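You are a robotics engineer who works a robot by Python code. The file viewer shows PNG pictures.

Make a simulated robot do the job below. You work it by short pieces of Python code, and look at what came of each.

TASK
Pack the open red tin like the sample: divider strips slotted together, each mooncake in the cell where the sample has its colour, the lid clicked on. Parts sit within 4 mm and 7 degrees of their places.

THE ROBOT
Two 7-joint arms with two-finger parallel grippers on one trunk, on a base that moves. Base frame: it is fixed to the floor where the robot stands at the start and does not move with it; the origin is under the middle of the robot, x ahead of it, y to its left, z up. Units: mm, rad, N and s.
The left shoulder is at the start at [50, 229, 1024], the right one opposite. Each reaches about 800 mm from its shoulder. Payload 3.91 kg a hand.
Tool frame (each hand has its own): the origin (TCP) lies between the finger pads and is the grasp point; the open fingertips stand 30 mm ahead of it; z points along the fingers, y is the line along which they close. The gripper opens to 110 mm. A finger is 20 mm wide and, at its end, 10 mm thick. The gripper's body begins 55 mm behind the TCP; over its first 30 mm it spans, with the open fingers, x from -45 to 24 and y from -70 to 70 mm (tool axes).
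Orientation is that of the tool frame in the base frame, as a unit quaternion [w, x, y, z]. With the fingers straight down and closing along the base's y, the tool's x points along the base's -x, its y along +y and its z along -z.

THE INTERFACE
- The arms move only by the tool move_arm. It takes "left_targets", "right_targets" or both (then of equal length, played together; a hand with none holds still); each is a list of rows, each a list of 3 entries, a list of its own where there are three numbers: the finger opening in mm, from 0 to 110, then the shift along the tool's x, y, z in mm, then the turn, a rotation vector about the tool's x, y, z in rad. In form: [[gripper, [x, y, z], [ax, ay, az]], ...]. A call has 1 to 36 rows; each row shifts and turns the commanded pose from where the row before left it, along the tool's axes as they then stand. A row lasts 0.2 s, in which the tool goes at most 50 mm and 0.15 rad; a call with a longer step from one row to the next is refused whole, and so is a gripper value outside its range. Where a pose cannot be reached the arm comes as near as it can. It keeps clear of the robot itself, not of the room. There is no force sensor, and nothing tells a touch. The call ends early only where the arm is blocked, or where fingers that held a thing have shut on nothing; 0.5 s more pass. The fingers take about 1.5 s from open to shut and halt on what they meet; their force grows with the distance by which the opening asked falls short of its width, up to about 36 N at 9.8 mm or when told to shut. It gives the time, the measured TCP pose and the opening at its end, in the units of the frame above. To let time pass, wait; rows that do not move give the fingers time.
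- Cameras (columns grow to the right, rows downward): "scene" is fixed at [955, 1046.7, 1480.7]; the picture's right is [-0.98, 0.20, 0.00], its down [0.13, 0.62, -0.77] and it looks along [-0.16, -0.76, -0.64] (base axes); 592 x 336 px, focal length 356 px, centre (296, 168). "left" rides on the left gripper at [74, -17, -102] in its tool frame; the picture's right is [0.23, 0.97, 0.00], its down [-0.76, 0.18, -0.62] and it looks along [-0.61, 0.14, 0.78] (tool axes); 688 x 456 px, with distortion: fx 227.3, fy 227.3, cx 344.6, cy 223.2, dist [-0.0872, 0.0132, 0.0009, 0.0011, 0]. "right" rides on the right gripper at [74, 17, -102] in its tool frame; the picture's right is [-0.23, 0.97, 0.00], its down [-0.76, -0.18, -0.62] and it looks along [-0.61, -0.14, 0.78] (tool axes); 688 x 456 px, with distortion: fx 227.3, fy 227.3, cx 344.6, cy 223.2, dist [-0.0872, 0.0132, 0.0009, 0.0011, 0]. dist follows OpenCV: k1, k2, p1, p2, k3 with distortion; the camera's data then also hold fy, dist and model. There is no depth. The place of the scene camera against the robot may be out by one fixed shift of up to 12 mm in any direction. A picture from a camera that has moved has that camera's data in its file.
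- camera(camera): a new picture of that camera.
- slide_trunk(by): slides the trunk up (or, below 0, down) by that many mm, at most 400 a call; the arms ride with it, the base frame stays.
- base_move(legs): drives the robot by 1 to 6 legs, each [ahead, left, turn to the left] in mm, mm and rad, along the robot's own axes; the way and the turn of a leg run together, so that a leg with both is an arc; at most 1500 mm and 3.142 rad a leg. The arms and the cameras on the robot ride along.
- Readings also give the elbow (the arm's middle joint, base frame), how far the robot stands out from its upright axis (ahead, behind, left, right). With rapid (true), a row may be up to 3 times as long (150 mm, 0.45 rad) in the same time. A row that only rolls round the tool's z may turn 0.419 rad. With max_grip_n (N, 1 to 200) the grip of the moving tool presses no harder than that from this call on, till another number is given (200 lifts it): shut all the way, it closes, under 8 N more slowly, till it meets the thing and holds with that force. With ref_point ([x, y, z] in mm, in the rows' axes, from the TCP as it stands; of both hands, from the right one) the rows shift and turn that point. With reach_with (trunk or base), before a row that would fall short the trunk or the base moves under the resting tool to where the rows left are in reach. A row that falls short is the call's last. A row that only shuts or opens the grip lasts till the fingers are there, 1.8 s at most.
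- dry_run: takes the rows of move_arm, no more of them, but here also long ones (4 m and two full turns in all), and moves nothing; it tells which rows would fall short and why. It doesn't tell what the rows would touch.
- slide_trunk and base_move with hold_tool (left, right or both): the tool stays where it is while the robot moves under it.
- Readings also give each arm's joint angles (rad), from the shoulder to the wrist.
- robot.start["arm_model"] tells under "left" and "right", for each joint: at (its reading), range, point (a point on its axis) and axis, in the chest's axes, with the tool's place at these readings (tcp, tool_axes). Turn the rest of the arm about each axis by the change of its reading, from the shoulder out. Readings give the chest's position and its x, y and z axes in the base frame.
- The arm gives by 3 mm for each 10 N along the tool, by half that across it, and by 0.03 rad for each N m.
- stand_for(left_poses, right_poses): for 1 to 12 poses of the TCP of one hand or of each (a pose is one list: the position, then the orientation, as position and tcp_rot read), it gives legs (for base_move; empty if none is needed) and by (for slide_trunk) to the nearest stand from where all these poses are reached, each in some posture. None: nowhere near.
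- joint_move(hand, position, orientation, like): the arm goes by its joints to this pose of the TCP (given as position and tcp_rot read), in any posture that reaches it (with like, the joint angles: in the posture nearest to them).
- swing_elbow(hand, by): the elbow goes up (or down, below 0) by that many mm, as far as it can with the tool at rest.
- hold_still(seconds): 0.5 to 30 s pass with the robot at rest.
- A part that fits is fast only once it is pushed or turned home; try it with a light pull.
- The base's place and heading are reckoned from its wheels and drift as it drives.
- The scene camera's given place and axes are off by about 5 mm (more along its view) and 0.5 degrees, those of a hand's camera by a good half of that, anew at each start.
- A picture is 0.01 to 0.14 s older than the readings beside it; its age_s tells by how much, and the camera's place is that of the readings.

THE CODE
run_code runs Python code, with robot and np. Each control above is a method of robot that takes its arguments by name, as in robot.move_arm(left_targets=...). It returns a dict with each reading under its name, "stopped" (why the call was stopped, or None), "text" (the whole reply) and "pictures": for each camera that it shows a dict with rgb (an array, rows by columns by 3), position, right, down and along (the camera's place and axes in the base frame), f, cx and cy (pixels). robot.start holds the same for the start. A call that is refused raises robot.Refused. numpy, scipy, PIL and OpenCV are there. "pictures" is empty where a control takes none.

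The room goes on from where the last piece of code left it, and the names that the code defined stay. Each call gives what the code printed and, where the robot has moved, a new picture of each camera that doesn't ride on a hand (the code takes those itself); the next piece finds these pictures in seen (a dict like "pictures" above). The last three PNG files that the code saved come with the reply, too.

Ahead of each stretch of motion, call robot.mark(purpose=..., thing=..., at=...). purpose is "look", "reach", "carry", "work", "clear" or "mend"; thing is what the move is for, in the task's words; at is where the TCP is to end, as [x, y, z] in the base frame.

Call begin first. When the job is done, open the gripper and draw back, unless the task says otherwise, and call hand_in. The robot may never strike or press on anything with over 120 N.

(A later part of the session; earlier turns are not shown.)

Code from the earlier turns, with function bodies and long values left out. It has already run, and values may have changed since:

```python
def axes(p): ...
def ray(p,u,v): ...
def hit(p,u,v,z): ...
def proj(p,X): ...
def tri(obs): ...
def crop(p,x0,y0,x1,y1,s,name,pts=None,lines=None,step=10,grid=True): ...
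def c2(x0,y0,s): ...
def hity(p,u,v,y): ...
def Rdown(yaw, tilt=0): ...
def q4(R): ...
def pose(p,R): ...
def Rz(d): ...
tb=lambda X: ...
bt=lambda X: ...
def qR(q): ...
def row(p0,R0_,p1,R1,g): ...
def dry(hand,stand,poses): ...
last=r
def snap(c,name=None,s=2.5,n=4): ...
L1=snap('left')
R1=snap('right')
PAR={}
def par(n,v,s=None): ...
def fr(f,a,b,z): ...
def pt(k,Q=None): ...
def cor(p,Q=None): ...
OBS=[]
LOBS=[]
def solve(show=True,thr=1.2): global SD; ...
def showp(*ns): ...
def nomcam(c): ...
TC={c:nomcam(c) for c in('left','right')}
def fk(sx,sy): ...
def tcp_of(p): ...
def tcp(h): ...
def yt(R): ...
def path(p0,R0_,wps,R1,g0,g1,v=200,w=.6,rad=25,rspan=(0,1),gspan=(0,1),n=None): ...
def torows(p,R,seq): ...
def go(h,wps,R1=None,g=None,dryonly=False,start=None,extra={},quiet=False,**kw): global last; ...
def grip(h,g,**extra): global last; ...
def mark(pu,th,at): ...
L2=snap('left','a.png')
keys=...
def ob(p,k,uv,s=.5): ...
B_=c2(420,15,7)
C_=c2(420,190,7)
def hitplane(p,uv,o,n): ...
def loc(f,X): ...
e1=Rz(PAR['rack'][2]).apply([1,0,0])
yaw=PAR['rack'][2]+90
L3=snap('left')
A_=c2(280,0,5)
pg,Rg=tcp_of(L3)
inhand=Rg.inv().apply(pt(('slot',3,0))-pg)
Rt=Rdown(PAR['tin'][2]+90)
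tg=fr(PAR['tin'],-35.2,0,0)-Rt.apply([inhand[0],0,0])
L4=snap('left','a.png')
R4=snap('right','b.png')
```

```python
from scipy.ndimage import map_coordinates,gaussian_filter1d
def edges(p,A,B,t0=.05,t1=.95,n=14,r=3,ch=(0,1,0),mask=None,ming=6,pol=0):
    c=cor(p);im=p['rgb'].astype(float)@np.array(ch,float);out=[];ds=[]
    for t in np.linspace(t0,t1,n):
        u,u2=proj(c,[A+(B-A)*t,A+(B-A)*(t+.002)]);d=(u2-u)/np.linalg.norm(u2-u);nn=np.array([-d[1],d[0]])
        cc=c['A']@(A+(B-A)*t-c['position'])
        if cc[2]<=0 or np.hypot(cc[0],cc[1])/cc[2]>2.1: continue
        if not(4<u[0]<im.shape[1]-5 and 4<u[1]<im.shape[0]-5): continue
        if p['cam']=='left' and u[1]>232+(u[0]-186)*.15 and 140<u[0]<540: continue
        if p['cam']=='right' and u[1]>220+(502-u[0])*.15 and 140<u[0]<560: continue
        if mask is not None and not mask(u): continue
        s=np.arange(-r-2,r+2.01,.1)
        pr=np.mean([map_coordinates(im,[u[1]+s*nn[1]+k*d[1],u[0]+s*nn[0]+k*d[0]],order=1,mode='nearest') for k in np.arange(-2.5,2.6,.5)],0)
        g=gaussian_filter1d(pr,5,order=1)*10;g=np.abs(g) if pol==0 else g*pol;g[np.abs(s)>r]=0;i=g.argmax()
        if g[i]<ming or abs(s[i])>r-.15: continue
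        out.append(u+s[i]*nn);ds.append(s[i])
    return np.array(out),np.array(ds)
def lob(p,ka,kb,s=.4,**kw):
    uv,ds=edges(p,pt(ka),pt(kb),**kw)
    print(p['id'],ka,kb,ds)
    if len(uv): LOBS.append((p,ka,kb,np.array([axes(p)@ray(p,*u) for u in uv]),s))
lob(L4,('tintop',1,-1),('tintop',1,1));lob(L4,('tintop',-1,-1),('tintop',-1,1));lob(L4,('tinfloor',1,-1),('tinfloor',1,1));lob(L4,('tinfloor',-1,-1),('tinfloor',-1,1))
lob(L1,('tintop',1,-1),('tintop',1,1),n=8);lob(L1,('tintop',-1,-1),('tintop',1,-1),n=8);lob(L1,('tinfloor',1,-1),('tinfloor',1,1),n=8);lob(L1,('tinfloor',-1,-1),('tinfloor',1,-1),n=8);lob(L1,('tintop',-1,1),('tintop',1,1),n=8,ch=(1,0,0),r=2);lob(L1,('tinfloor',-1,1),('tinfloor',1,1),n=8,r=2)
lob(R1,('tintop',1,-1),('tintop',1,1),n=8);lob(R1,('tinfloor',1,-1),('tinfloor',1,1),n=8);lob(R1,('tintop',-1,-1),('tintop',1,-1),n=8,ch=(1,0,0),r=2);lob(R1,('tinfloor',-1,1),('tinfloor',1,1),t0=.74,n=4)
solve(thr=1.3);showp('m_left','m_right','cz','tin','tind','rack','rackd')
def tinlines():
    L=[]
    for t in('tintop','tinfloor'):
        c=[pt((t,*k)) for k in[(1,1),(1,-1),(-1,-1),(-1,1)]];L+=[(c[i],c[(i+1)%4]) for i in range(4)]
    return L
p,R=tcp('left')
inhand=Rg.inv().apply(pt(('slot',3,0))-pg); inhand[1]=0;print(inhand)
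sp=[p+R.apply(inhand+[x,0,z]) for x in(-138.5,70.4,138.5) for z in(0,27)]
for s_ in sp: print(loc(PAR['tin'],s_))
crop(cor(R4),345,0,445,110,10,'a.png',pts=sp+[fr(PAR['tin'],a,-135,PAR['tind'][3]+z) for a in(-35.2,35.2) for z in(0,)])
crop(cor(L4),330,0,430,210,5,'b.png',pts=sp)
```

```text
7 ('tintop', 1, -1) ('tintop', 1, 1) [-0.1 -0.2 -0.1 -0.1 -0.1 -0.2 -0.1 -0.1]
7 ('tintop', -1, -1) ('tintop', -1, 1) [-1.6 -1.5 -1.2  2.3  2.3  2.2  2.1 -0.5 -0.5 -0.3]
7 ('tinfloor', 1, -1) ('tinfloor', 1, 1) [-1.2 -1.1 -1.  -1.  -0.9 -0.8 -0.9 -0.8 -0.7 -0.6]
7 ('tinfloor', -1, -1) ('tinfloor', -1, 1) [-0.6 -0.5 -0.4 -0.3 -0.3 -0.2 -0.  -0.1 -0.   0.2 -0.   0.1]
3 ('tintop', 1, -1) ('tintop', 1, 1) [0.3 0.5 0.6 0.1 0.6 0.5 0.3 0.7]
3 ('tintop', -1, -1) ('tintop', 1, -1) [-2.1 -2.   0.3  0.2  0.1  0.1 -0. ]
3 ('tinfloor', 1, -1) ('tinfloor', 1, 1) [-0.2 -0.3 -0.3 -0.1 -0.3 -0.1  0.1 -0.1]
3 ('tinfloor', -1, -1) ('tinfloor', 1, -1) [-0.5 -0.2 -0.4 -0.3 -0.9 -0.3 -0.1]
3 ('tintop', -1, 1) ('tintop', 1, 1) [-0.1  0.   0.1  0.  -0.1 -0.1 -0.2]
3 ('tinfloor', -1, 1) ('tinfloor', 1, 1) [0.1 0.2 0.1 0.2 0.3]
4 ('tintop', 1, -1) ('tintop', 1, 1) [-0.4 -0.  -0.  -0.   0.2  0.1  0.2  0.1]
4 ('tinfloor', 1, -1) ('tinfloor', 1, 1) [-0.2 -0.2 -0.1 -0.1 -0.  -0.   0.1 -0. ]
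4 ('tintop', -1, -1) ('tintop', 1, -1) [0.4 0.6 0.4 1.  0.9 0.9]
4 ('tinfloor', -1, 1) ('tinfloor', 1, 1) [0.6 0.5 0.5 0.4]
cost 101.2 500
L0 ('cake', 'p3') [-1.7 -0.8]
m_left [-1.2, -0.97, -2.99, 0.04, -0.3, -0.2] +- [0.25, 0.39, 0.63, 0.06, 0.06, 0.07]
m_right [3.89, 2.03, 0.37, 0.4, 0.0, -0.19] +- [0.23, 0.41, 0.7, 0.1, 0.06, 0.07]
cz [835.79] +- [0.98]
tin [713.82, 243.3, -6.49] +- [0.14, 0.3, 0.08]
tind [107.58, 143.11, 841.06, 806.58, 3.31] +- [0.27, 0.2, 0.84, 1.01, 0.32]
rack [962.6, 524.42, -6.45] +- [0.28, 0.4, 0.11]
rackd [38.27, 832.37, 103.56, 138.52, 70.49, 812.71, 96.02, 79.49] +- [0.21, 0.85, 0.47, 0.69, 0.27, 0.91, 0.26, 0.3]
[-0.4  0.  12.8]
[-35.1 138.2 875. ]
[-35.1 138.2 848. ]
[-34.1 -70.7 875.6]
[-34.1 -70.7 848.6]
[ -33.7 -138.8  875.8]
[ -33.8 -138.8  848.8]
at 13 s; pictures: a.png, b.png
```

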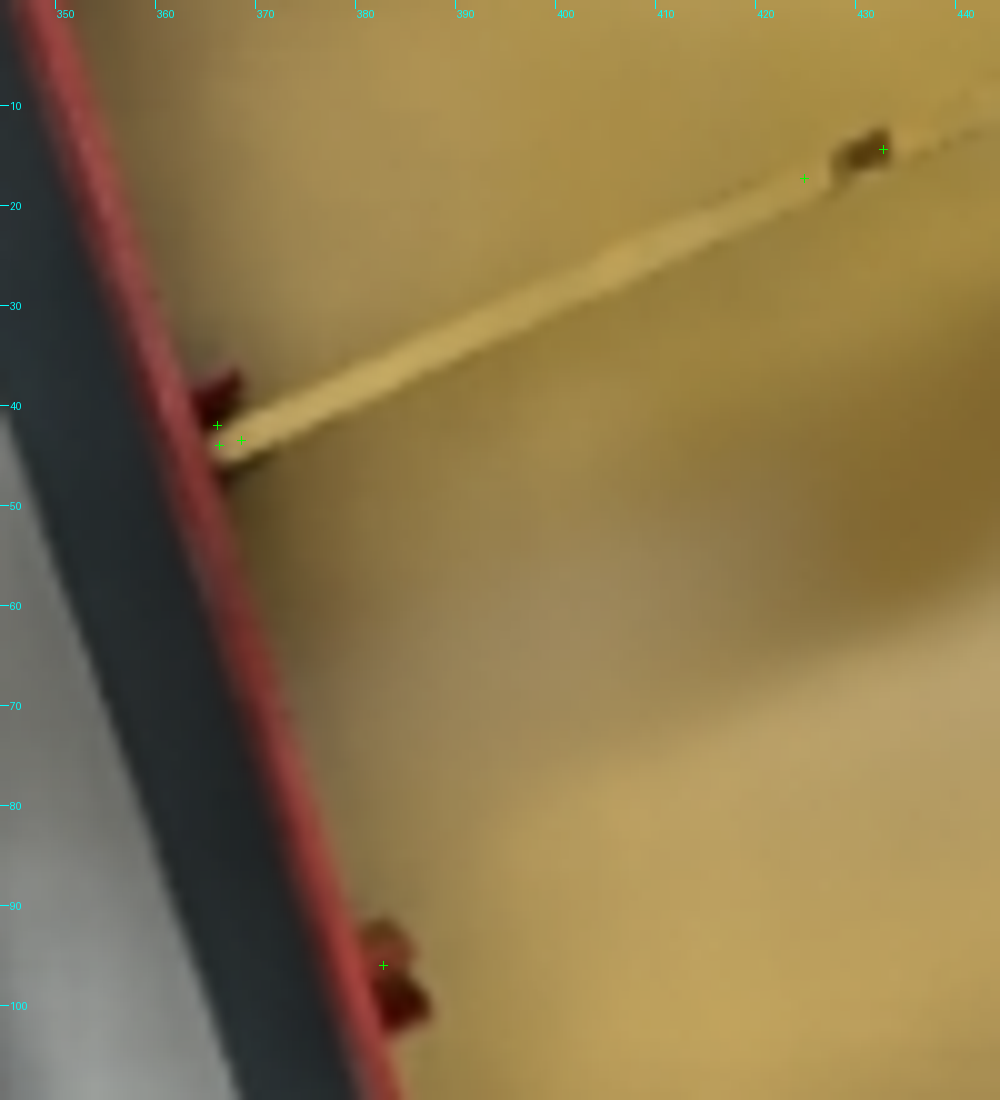

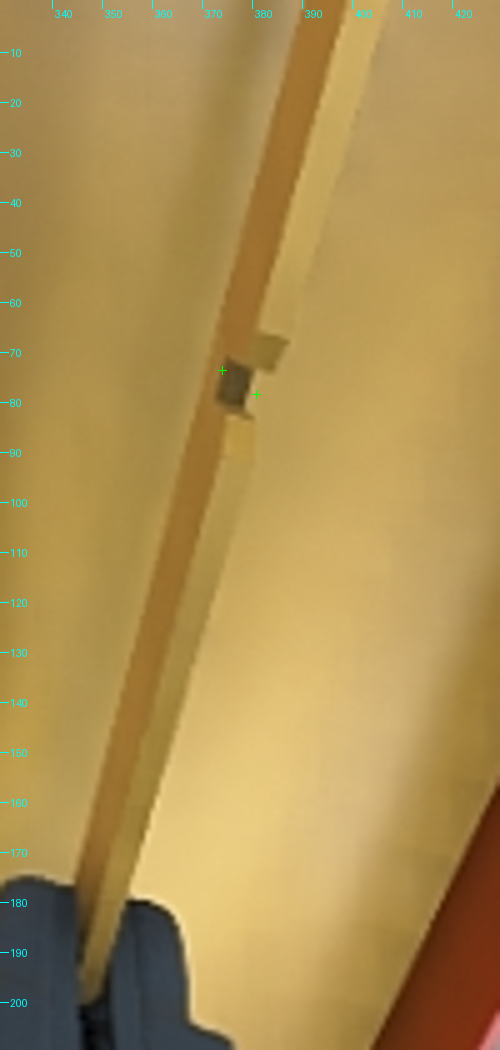

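```python
def strip_state(inh,half,h='left'):
    p,R=tcp(h);print('ends',[loc(PAR['tin'],p+R.apply(inh+[x,0,27])) for x in(-half,half)])
Rt=Rdown(PAR['tin'][2]+90)
tg=fr(PAR['tin'],-35.2,0,0)-Rt.apply([inhand[0],0,0])
mark('carry','gold divider strip',[tg[0],tg[1],846.5])
go('left',[[tg[0],tg[1],868]],Rt,v=50);strip_state(inhand,138.5)
R5=snap('right');p,R=tcp('left')
crop(cor(R5),345,0,445,110,8,'a.png',pts=[p+R.apply(inhand+[x,0,0]) for x in(70.4,138.5)])
```

```text
left 4 rows t 14.1 stop None tcp [680.  246.8 868.3] err [ 1.2 -0.1  0.3] [83.46, 0.1, -0.29] w 2.3 elb [762.7, 530.0, 1115.0] q [1.918, 0.545, -1.784, 2.239, -1.351, 1.372, 0.229]
ends [array([-33.9, 138.7, 829.2]), array([ -34.1, -138.3,  827.8])]
at 14 s; pictures: scene, a.png
```

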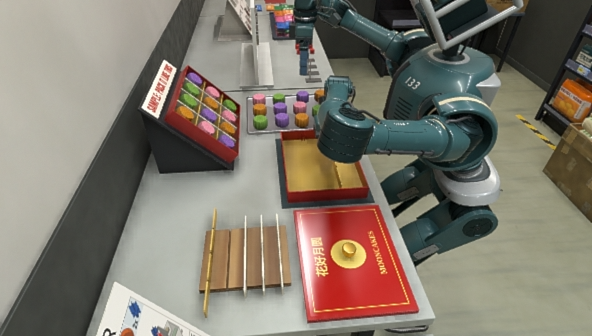

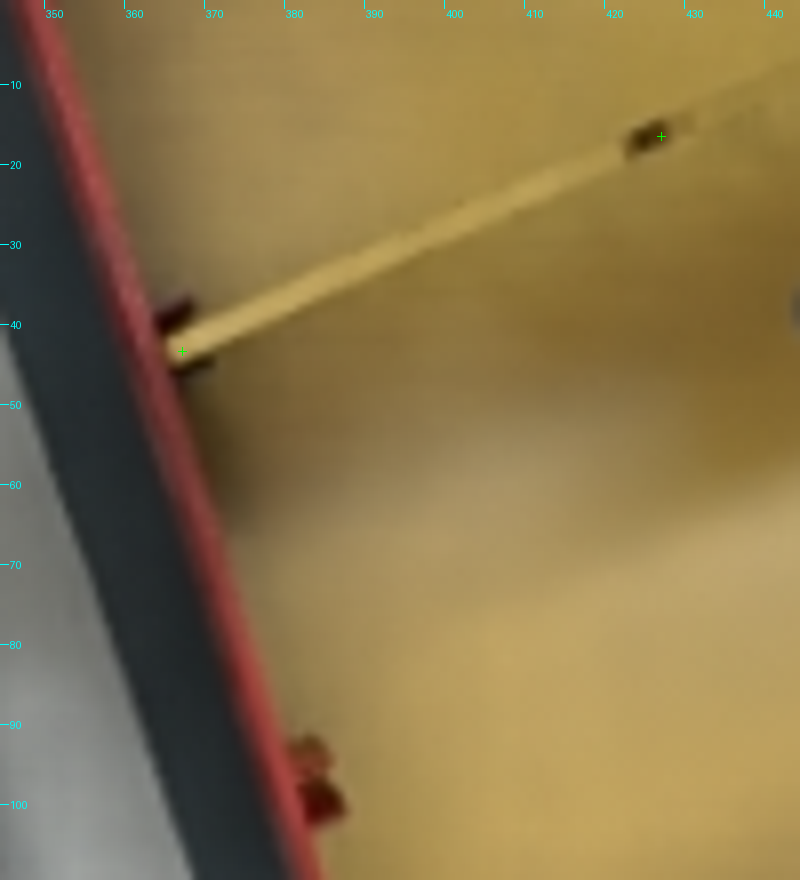

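```python
for p in (L1,L2,L3,L4):
    t,R=tcp_of(p);rd=p['rd'];print(t,np.array(rd['left_position'])-t,yt(R),yt(qR(rd['left_tcp_rot'])),rd['chest position'],rd['trunk travel left (down, up)'])
t,R=tcp('left');print(t,np.array(last['left_position'])-t,yt(R),yt(qR(last['left_tcp_rot'])));print(last['text'])
for p in (R1,R4,R5): print(tcp_of(p)[0],yt(tcp_of(p)[1]))
```

```text
[ 772.9  319.4 1069.7] [-1.  -0.6 -1.2] [-15.73, 0.05, 0.01] [-15.87, -0.11, 0.02] [359.6, 254.5, 1023.4] [-244.0, 259.0]
[1001.7  519.8  896. ] [-1.9 -1.3 -1.6] [83.71, -0.21, -0.03] [83.84, -0.32, 0.02] [360.0, 254.8, 1023.0] [-244.0, 259.0]
[1000.1  520.5  845.2] [-0.9  0.4 -0.9] [83.33, 0.18, -0.04] [83.03, 0.25, 0.07] [360.0, 254.7, 1023.0] [-244.0, 259.0]
[679.6 246.6 888.2] [-2.3 -1.1 -0.4] [83.79, -0.06, 0.17] [83.76, -0.15, 0.17] [360.1, 254.7, 1023.2] [-244.0, 259.0]
[680.  246.8 868.3] [-2.3  0.2 -1.4] [83.46, 0.1, -0.29] [83.19, 0.07, -0.25]
time: 14.1
left_position: [677.7, 247.0, 866.9]
left_tcp_rot: [0.002, -0.664, 0.748, 0.001]
left_width: 2.3
left_joint angles: [1.918, 0.545, -1.784, 2.239, -1.351, 1.372, 0.229]
left_elbow: [762.7, 530.0, 1115.0]
right_position: [720.1, 44.3, 1063.2]
right_tcp_rot: [0.0, 0.138, 0.99, 0.0]
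right_width: 110.1
right_joint angles: [1.895, 0.494, -1.234, 1.67, -1.204, 2.011, -1.834]
right_elbow: [566.3, -174.0, 1121.6]
left joints allow a turn about the tool's z of: [3.142, -3.491]
trunk travel left (down, up): [-244.0, 259.0]
robot x, y, heading: [364.9, 259.5, -0.27]
stands out: [448.0, 295.0, 435.0, 427.0]
chest position: [360.1, 254.8, 1023.2]
chest axes: [[0.9622, -0.2725, 0.0], [0.2725, 0.9622, -0.0001], [0.0, 0.0001, 1.0]]
[ 719.1   45.2 1064.4] [-15.91, 0.01, -0.08]
[ 719.6   45.4 1064.3] [-15.9, 0.01, -0.08]
[ 719.6   45.3 1064.3] [-15.92, 0.01, -0.07]
at 14 s; pictures: none, as the robot has not moved
```

```python
go('left',[[tg[0],tg[1],864],[tg[0],tg[1],845.8]],Rt,v=35,rad=3,rspan=(0,.4));strip_state(inhand,138.5)
R5=snap('right');L5=snap('left');p,R=tcp('left')
sp=[p+R.apply(inhand+[x,0,0]) for x in(70.4,138.5)]
crop(cor(R5),345,0,445,110,6,'a.png',pts=sp)
crop(cor(L5),60,0,600,280,3,'b.png',pts=sp,lines=tinlines(),step=20)
```

```text
left 5 rows t 15.4 stop None tcp [678.3 247.3 846.1] err [-0.5  0.4  0.3] [83.37, -0.08, -0.11] w 2.3 elb [763.3, 528.4, 1100.3] q [1.874, 0.538, -1.822, 2.253, -1.421, 1.339, 0.253]
ends [array([-35.4, 138.9, 806.5]), array([ -36.1, -138.1,  806. ])]
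at 15 s; pictures: scene, a.png, b.png
```

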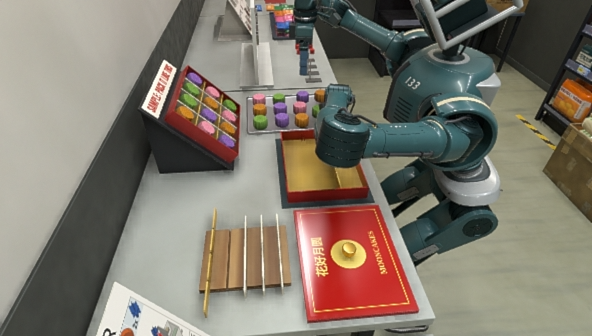

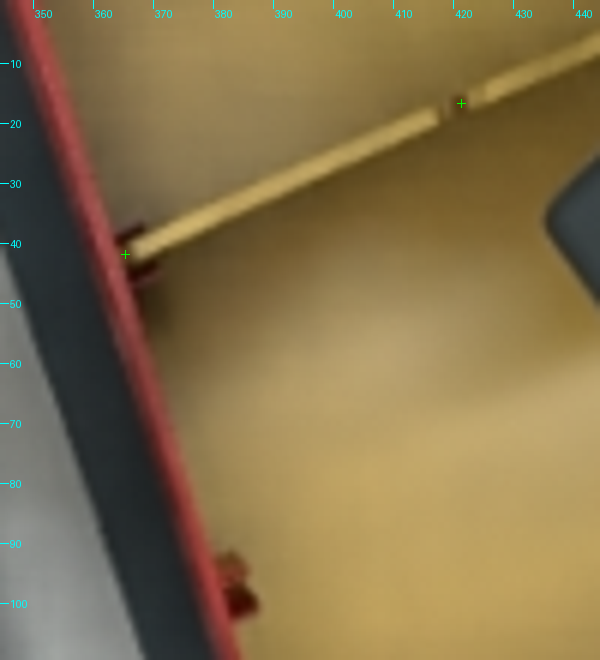

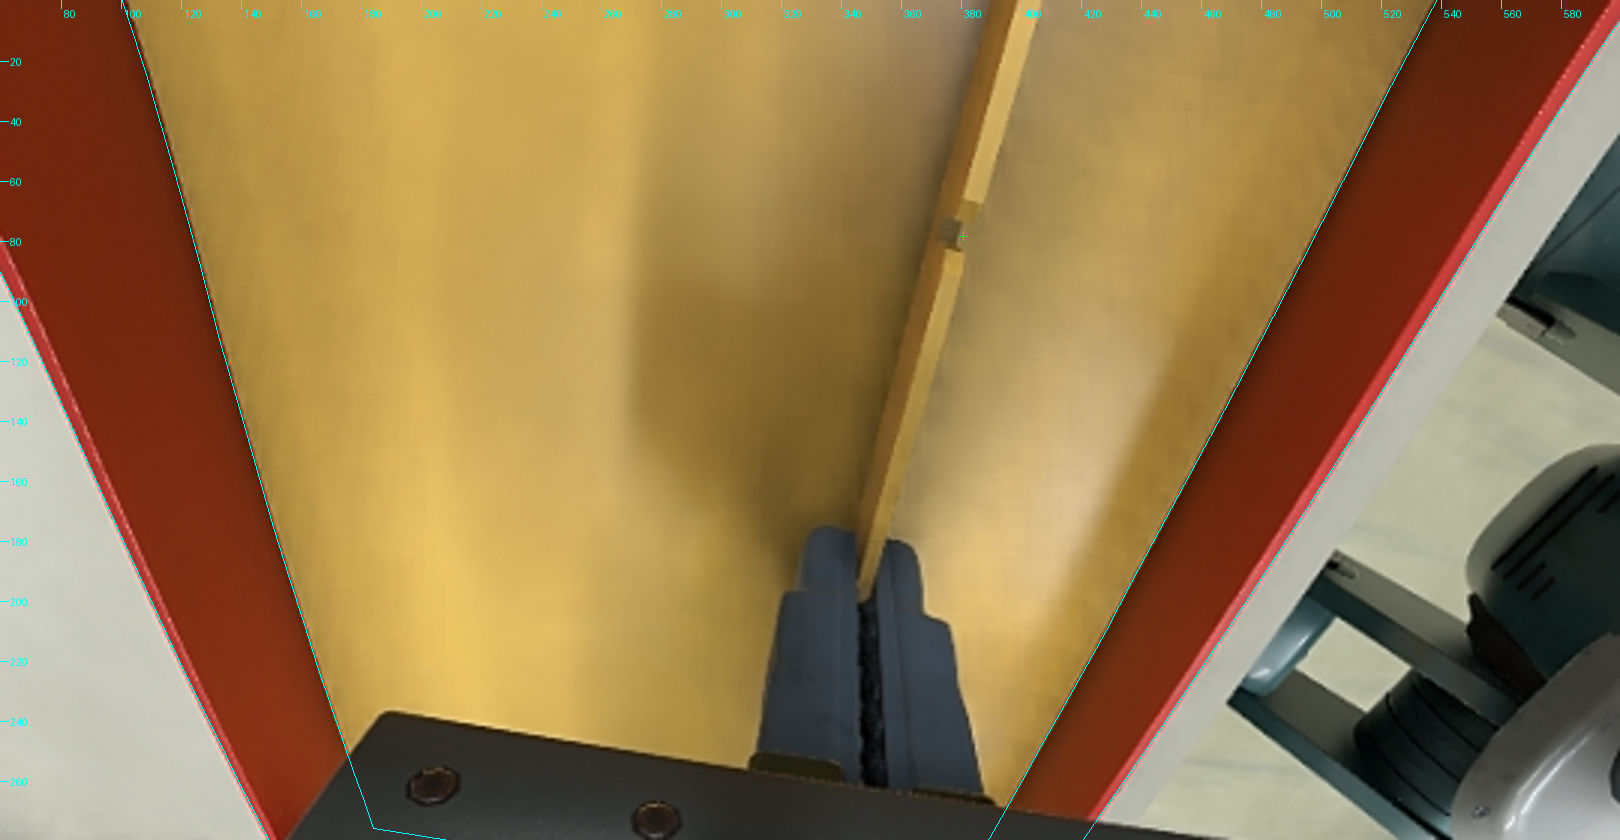

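```python
p,R=tcp('left')
mark('clear','gold divider strip',p)
grip('left',24)
L6=snap('left');crop(cor(L6),300,0,430,240,4,'b.png',pts=sp)
tg=pt(('slot',4,0));tg[2]=872;yaw=PAR['rack'][2]+90
mark('reach','second gold divider strip',[tg[0],tg[1],846])
go('left',[[p[0],p[1],905],[tg[0],tg[1],905],tg],Rdown(yaw),v=200,rad=28)
L7=snap('left');crop(cor(L7),280,0,460,275,4,'a.png',pts=[pt(k) for k in keys])
R7=snap('right');crop(cor(R7),340,0,620,160,5,'c.png')
```

```text
grip 24.4 None [678.5 248.2 847.6] [83.37, -0.18, 0.34]
left 15 rows t 19.6 stop None tcp [1037.7  515.9  873.2] err [-0.9 -0.7  1.2] [83.33, -0.03, -0.14] w 24.4 elb [748.7, 598.5, 1058.7] q [1.751, 0.787, -1.82, 0.874, -1.4, 1.559, -1.342]
at 20 s; pictures: scene, b.png, a.png, c.png
```

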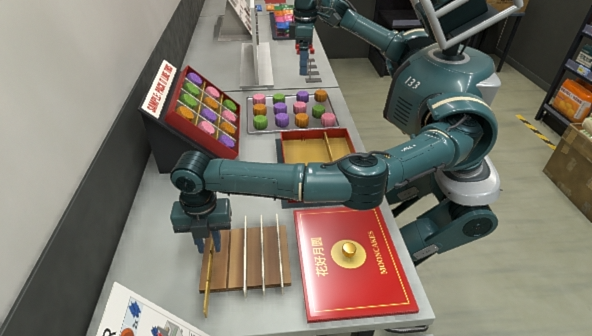

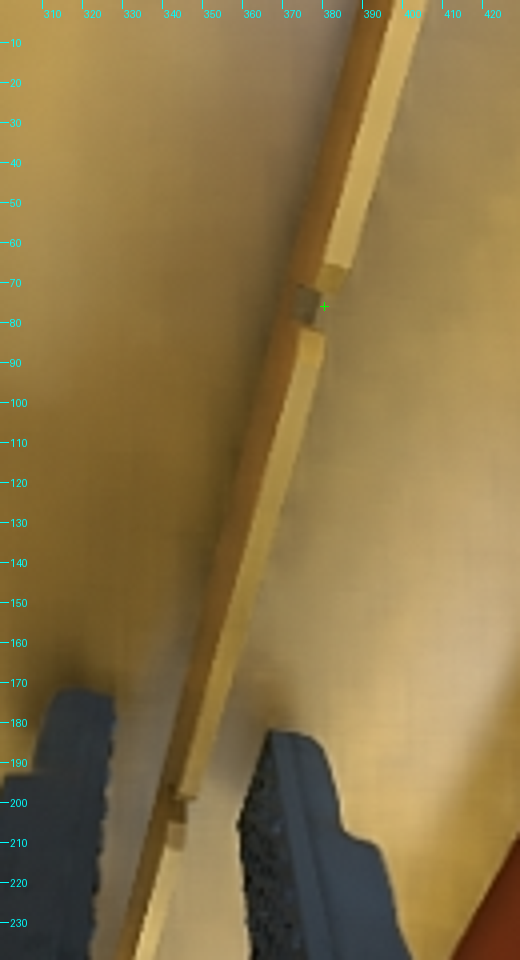

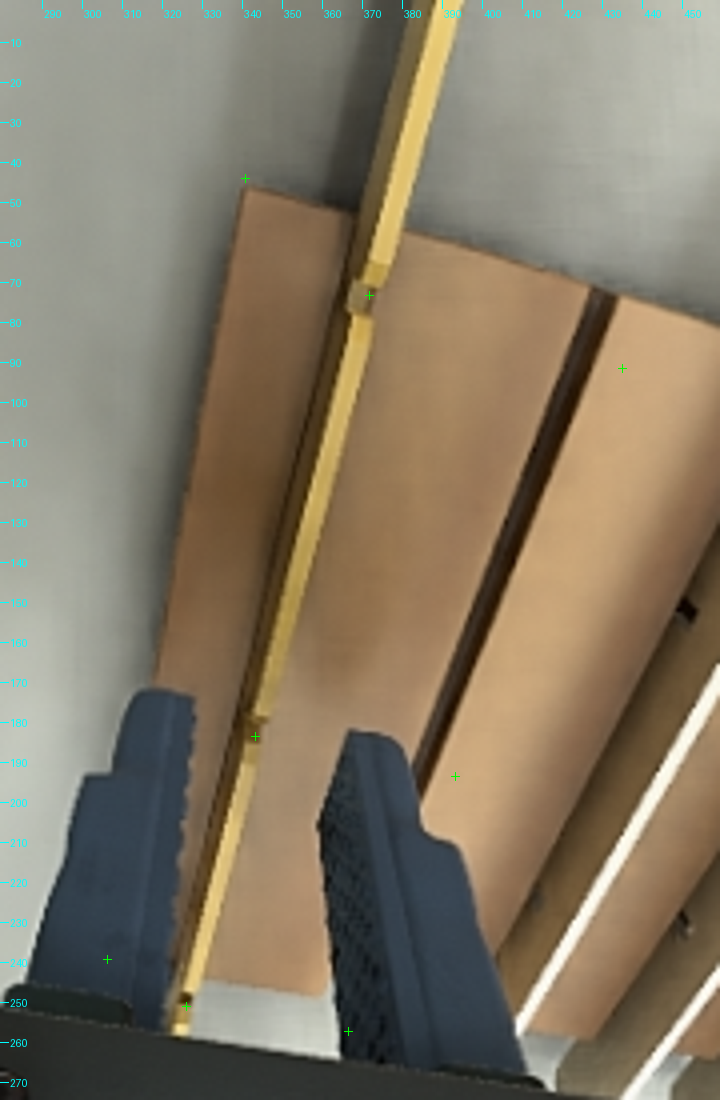

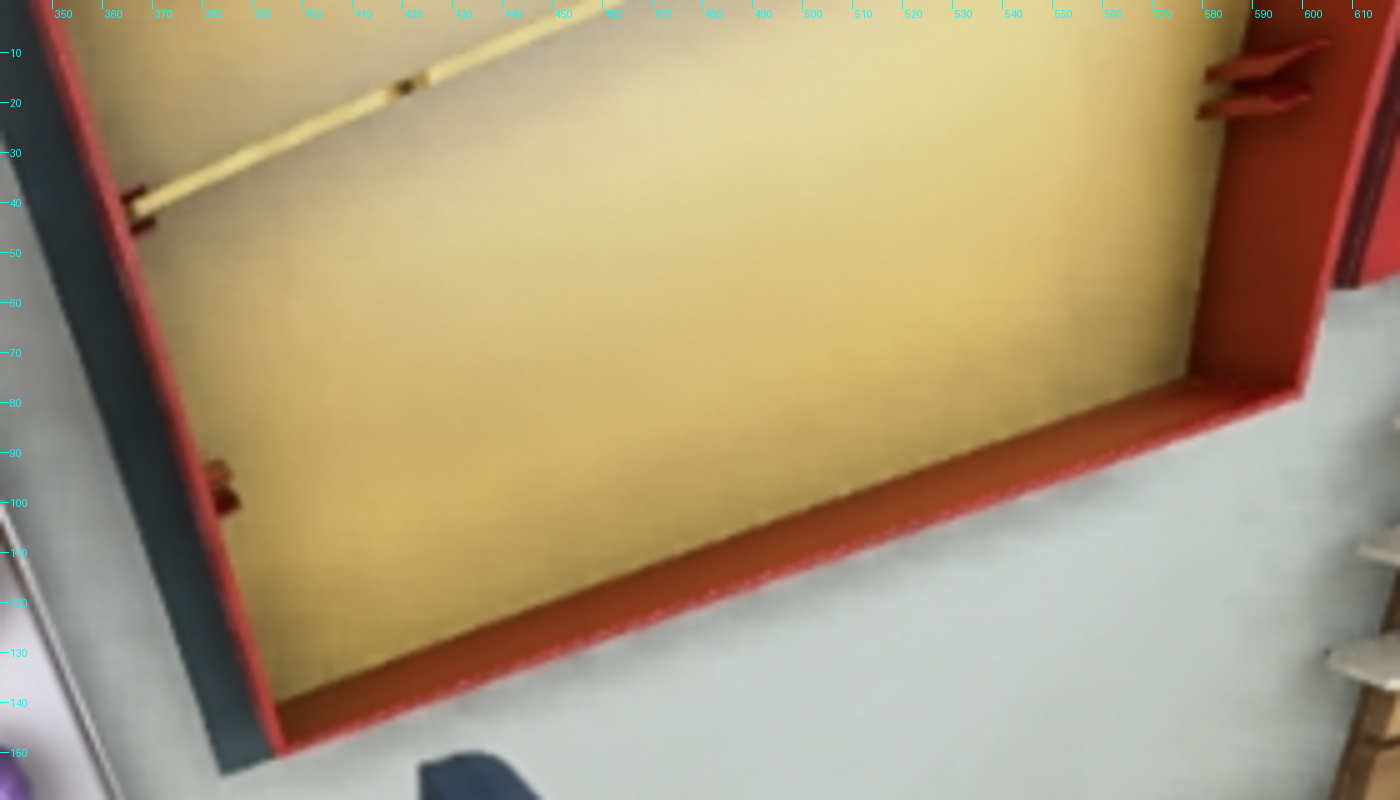

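```python
A_=c2(280,0,4)
ob(L7,('slot',4,-1),A_(368,302),.4);ob(L7,('rack',1,-1),A_(245,186));ob(L7,('slot',4,0),A_(256,738),.6)
tg[2]=846.5
go('left',[tg],Rdown(yaw),v=80)
grip('left',0)
L8=snap('left');pg,Rg=tcp_of(L8);inhand=Rg.inv().apply(pt(('slot',4,0))-pg);print(inhand);inhand[1]=0
crop(cor(L8),300,0,430,240,4,'a.png',pts=[pt(k) for k in keys])
assert 1<last['left_width']<4
Rt=Rdown(PAR['tin'][2]+90)
tg=fr(PAR['tin'],35.2,0,0)-Rt.apply([inhand[0],0,0]);tg[2]=876+inhand[2]
mark('carry','second gold divider strip',[tg[0],tg[1],847])
go('left',[[pg[0],pg[1],912],[tg[0],tg[1],912],tg],Rt,v=180,rad=30,rspan=(.2,.9))
strip_state(inhand,138.5)
L9=snap('left');R9=snap('right');p,R=tcp('left')
sp=[p+R.apply(inhand+[x,0,0]) for x in(70.4,138.5)]
crop(cor(R9),360,40,460,150,8,'b.png',pts=sp)
crop(cor(L9),180,0,660,290,3,'c.png',pts=sp,lines=tinlines(),step=20)
```

```text
left 3 rows t 20.5 stop None tcp [1038.4  516.8  845.9] err [-0.2  0.1 -0.6] [83.91, 0.17, -0.23] w 24.4 elb [750.5, 598.8, 1047.6] q [1.7, 0.791, -1.822, 0.88, -1.403, 1.508, -1.33]
grip 2.3 None [1038.3  516.9  846. ] [83.9, 0.18, -0.22]
[ 0.3 -0.3 13.7]
left 16 rows t 24.9 stop None tcp [748.9 239.6 889.6] err [ 0.  0. -0.] [83.37, -0.2, 0.09] w 2.3 elb [758.8, 538.2, 1115.0] q [1.915, 0.574, -1.773, 2.014, -1.311, 1.44, -0.016]
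ends [array([ 35.4, 138.4, 848.8]), array([  34.8, -138.6,  849.2])]
at 25 s; pictures: scene, a.png, b.png, c.png
```

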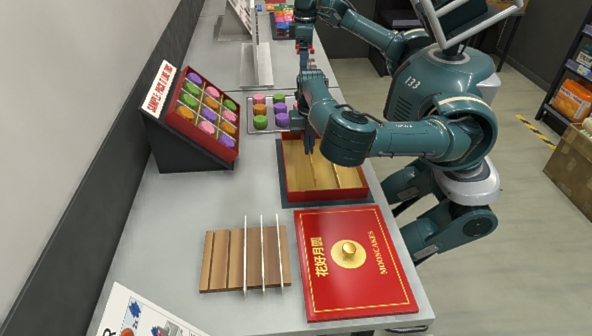

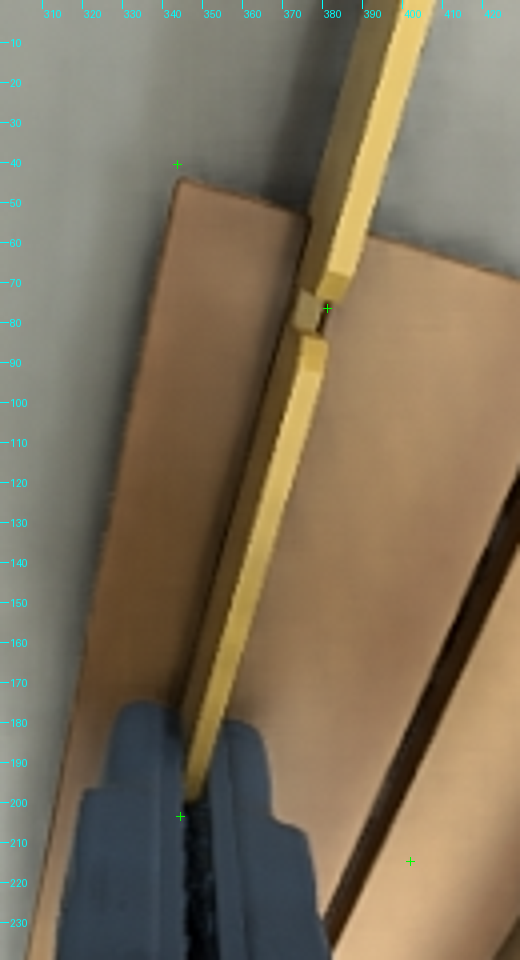

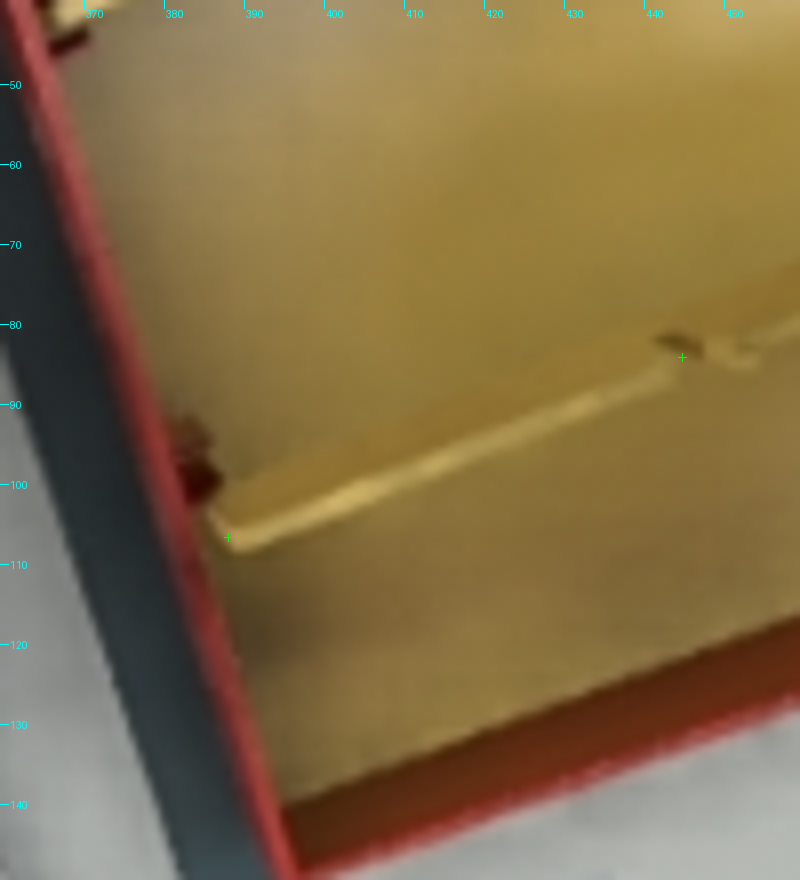

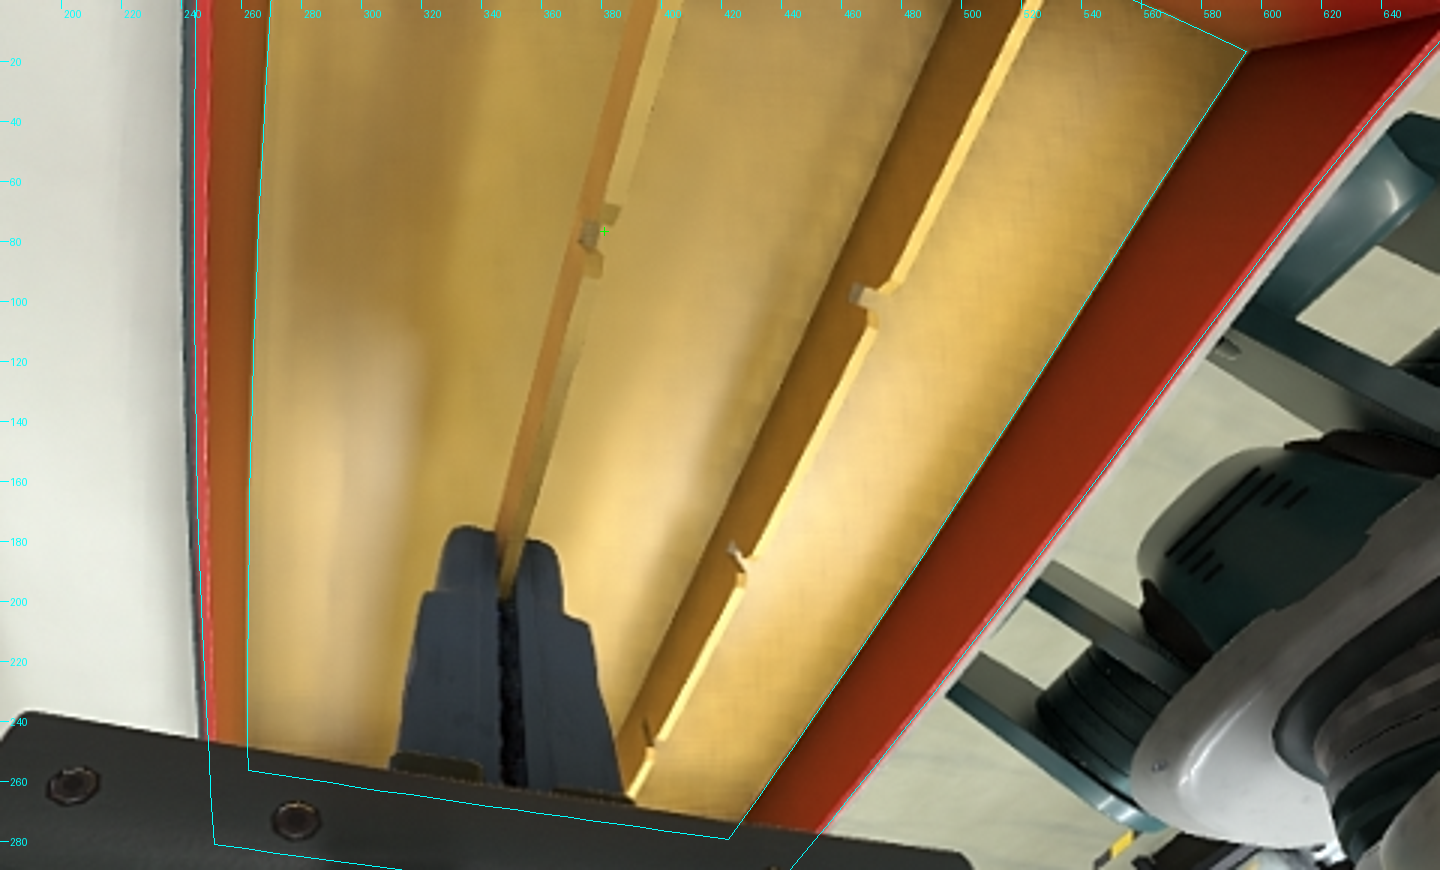

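```python
A_=c2(300,0,4)
X=np.mean([hitplane(cor(TC['left']),A_(*v),np.array([0,0,inhand[2]]),np.array([0,0,1.])) for v in[(341,272),(311,372)]],0);print(X)
inhand[0]=X[0]-70.3
tg=fr(PAR['tin'],35.1,0,0)-Rt.apply([inhand[0],0,0])
go('left',[[tg[0],tg[1],885],[tg[0],tg[1],833+inhand[2]]],Rt,v=40,rad=3,rspan=(0,.2));strip_state(inhand,138.5)
R10=snap('right');L10=snap('left');p,R=tcp('left')
sp=[p+R.apply(inhand+[x,0,0]) for x in(70.3,138.5)]
crop(cor(R10),360,40,460,150,6,'a.png',pts=sp)
crop(cor(L10),180,0,660,290,3,'c.png',pts=sp,lines=tinlines(),step=20)
```

```text
[69.3  0.4 13.7]
left 8 rows t 26.9 stop None tcp [747.1 238.5 847.4] err [-1.5  0.2  0.7] [83.41, 0.28, -0.13] w 2.3 elb [762.4, 534.1, 1090.2] q [1.838, 0.56, -1.829, 2.033, -1.421, 1.374, 0.019]
ends [array([ 34.1, 138.6, 807.1]), array([  33.6, -138.4,  806.4])]
at 27 s; pictures: scene, a.png, c.png
```

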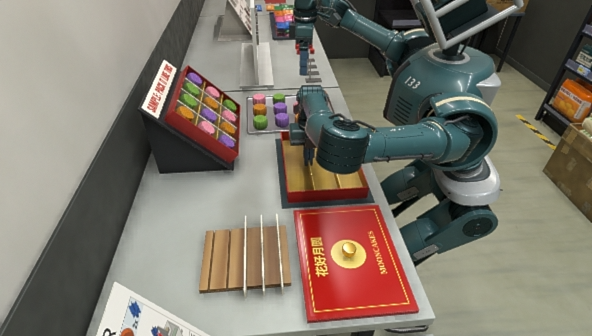

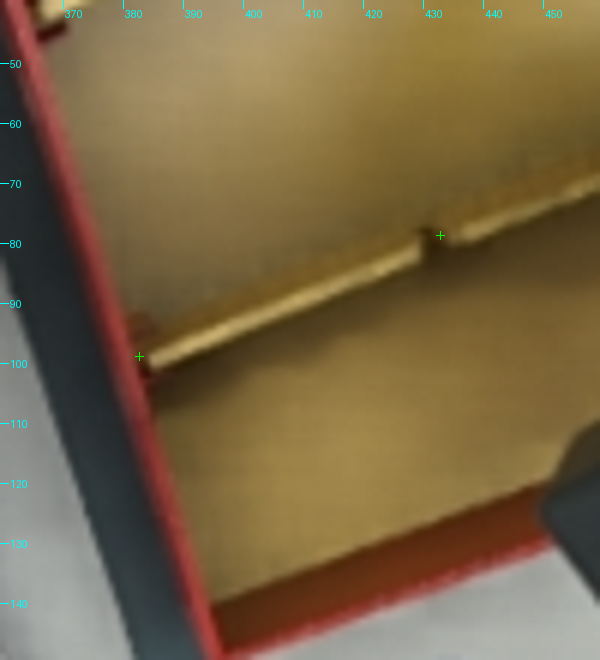

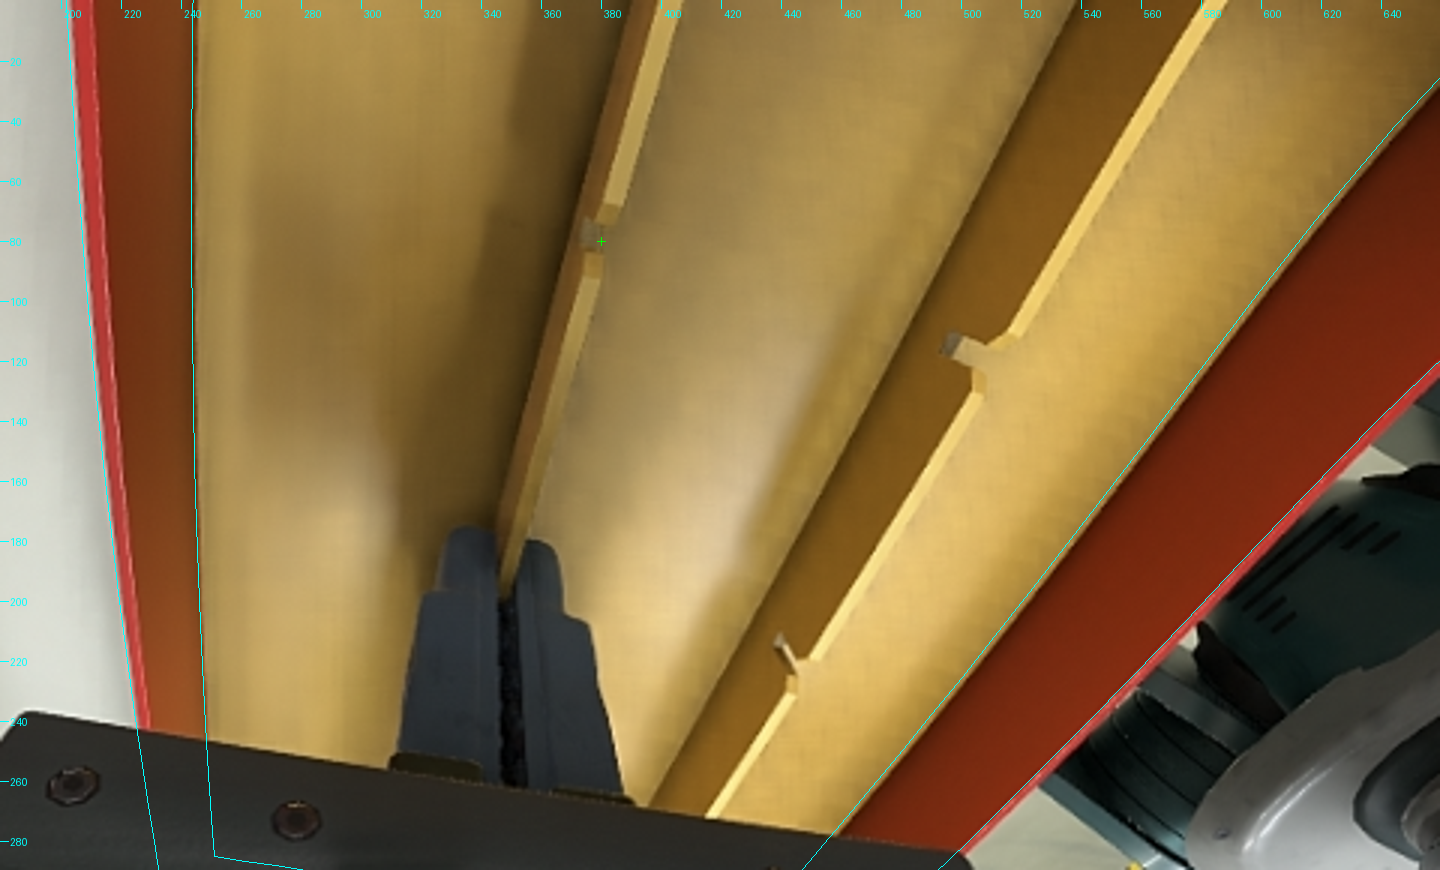

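```python
def to_white(i,what,name):
    p,R=tcp('left')
    mark('clear',what,p)
    grip('left',24)
    tg=pt(('slot',i,0));tg[2]=872;yaw=PAR['rack'][2]+90
    mark('reach',name,[tg[0],tg[1],848])
    go('left',[[p[0],p[1],905],[tg[0],tg[1],905],tg],Rdown(yaw),v=200,rad=28,rspan=(.12,.92))
    return snap('left')
L11=to_white(0,'second gold divider strip','first white divider strip')
crop(cor(L11),260,0,460,275,5,'a.png',pts=[pt(k) for k in keys])
R11=snap('right');crop(cor(R11),340,0,620,160,6,'c.png',pts=[fr(PAR['tin'],a,b,833.6) for a in(-35.2,35.2) for b in(-70.3,0,70.3,138.5,-138.5)]+[pt(('tintop',1,1)),pt(('tintop',1,-1))])
```

```text
grip 24.5 None [747.6 238.4 847.2] [83.4, 0.28, -0.16]
left 12 rows t 30.6 stop None tcp [885.9 533.9 869.7] err [-0.5  1.2 -2.3] [83.76, -0.1, 0.32] w 24.5 elb [646.0, 717.8, 1050.4] q [1.904, 1.292, -1.866, 1.747, -1.473, 1.578, -0.962]
at 31 s; pictures: scene, a.png, c.png
```

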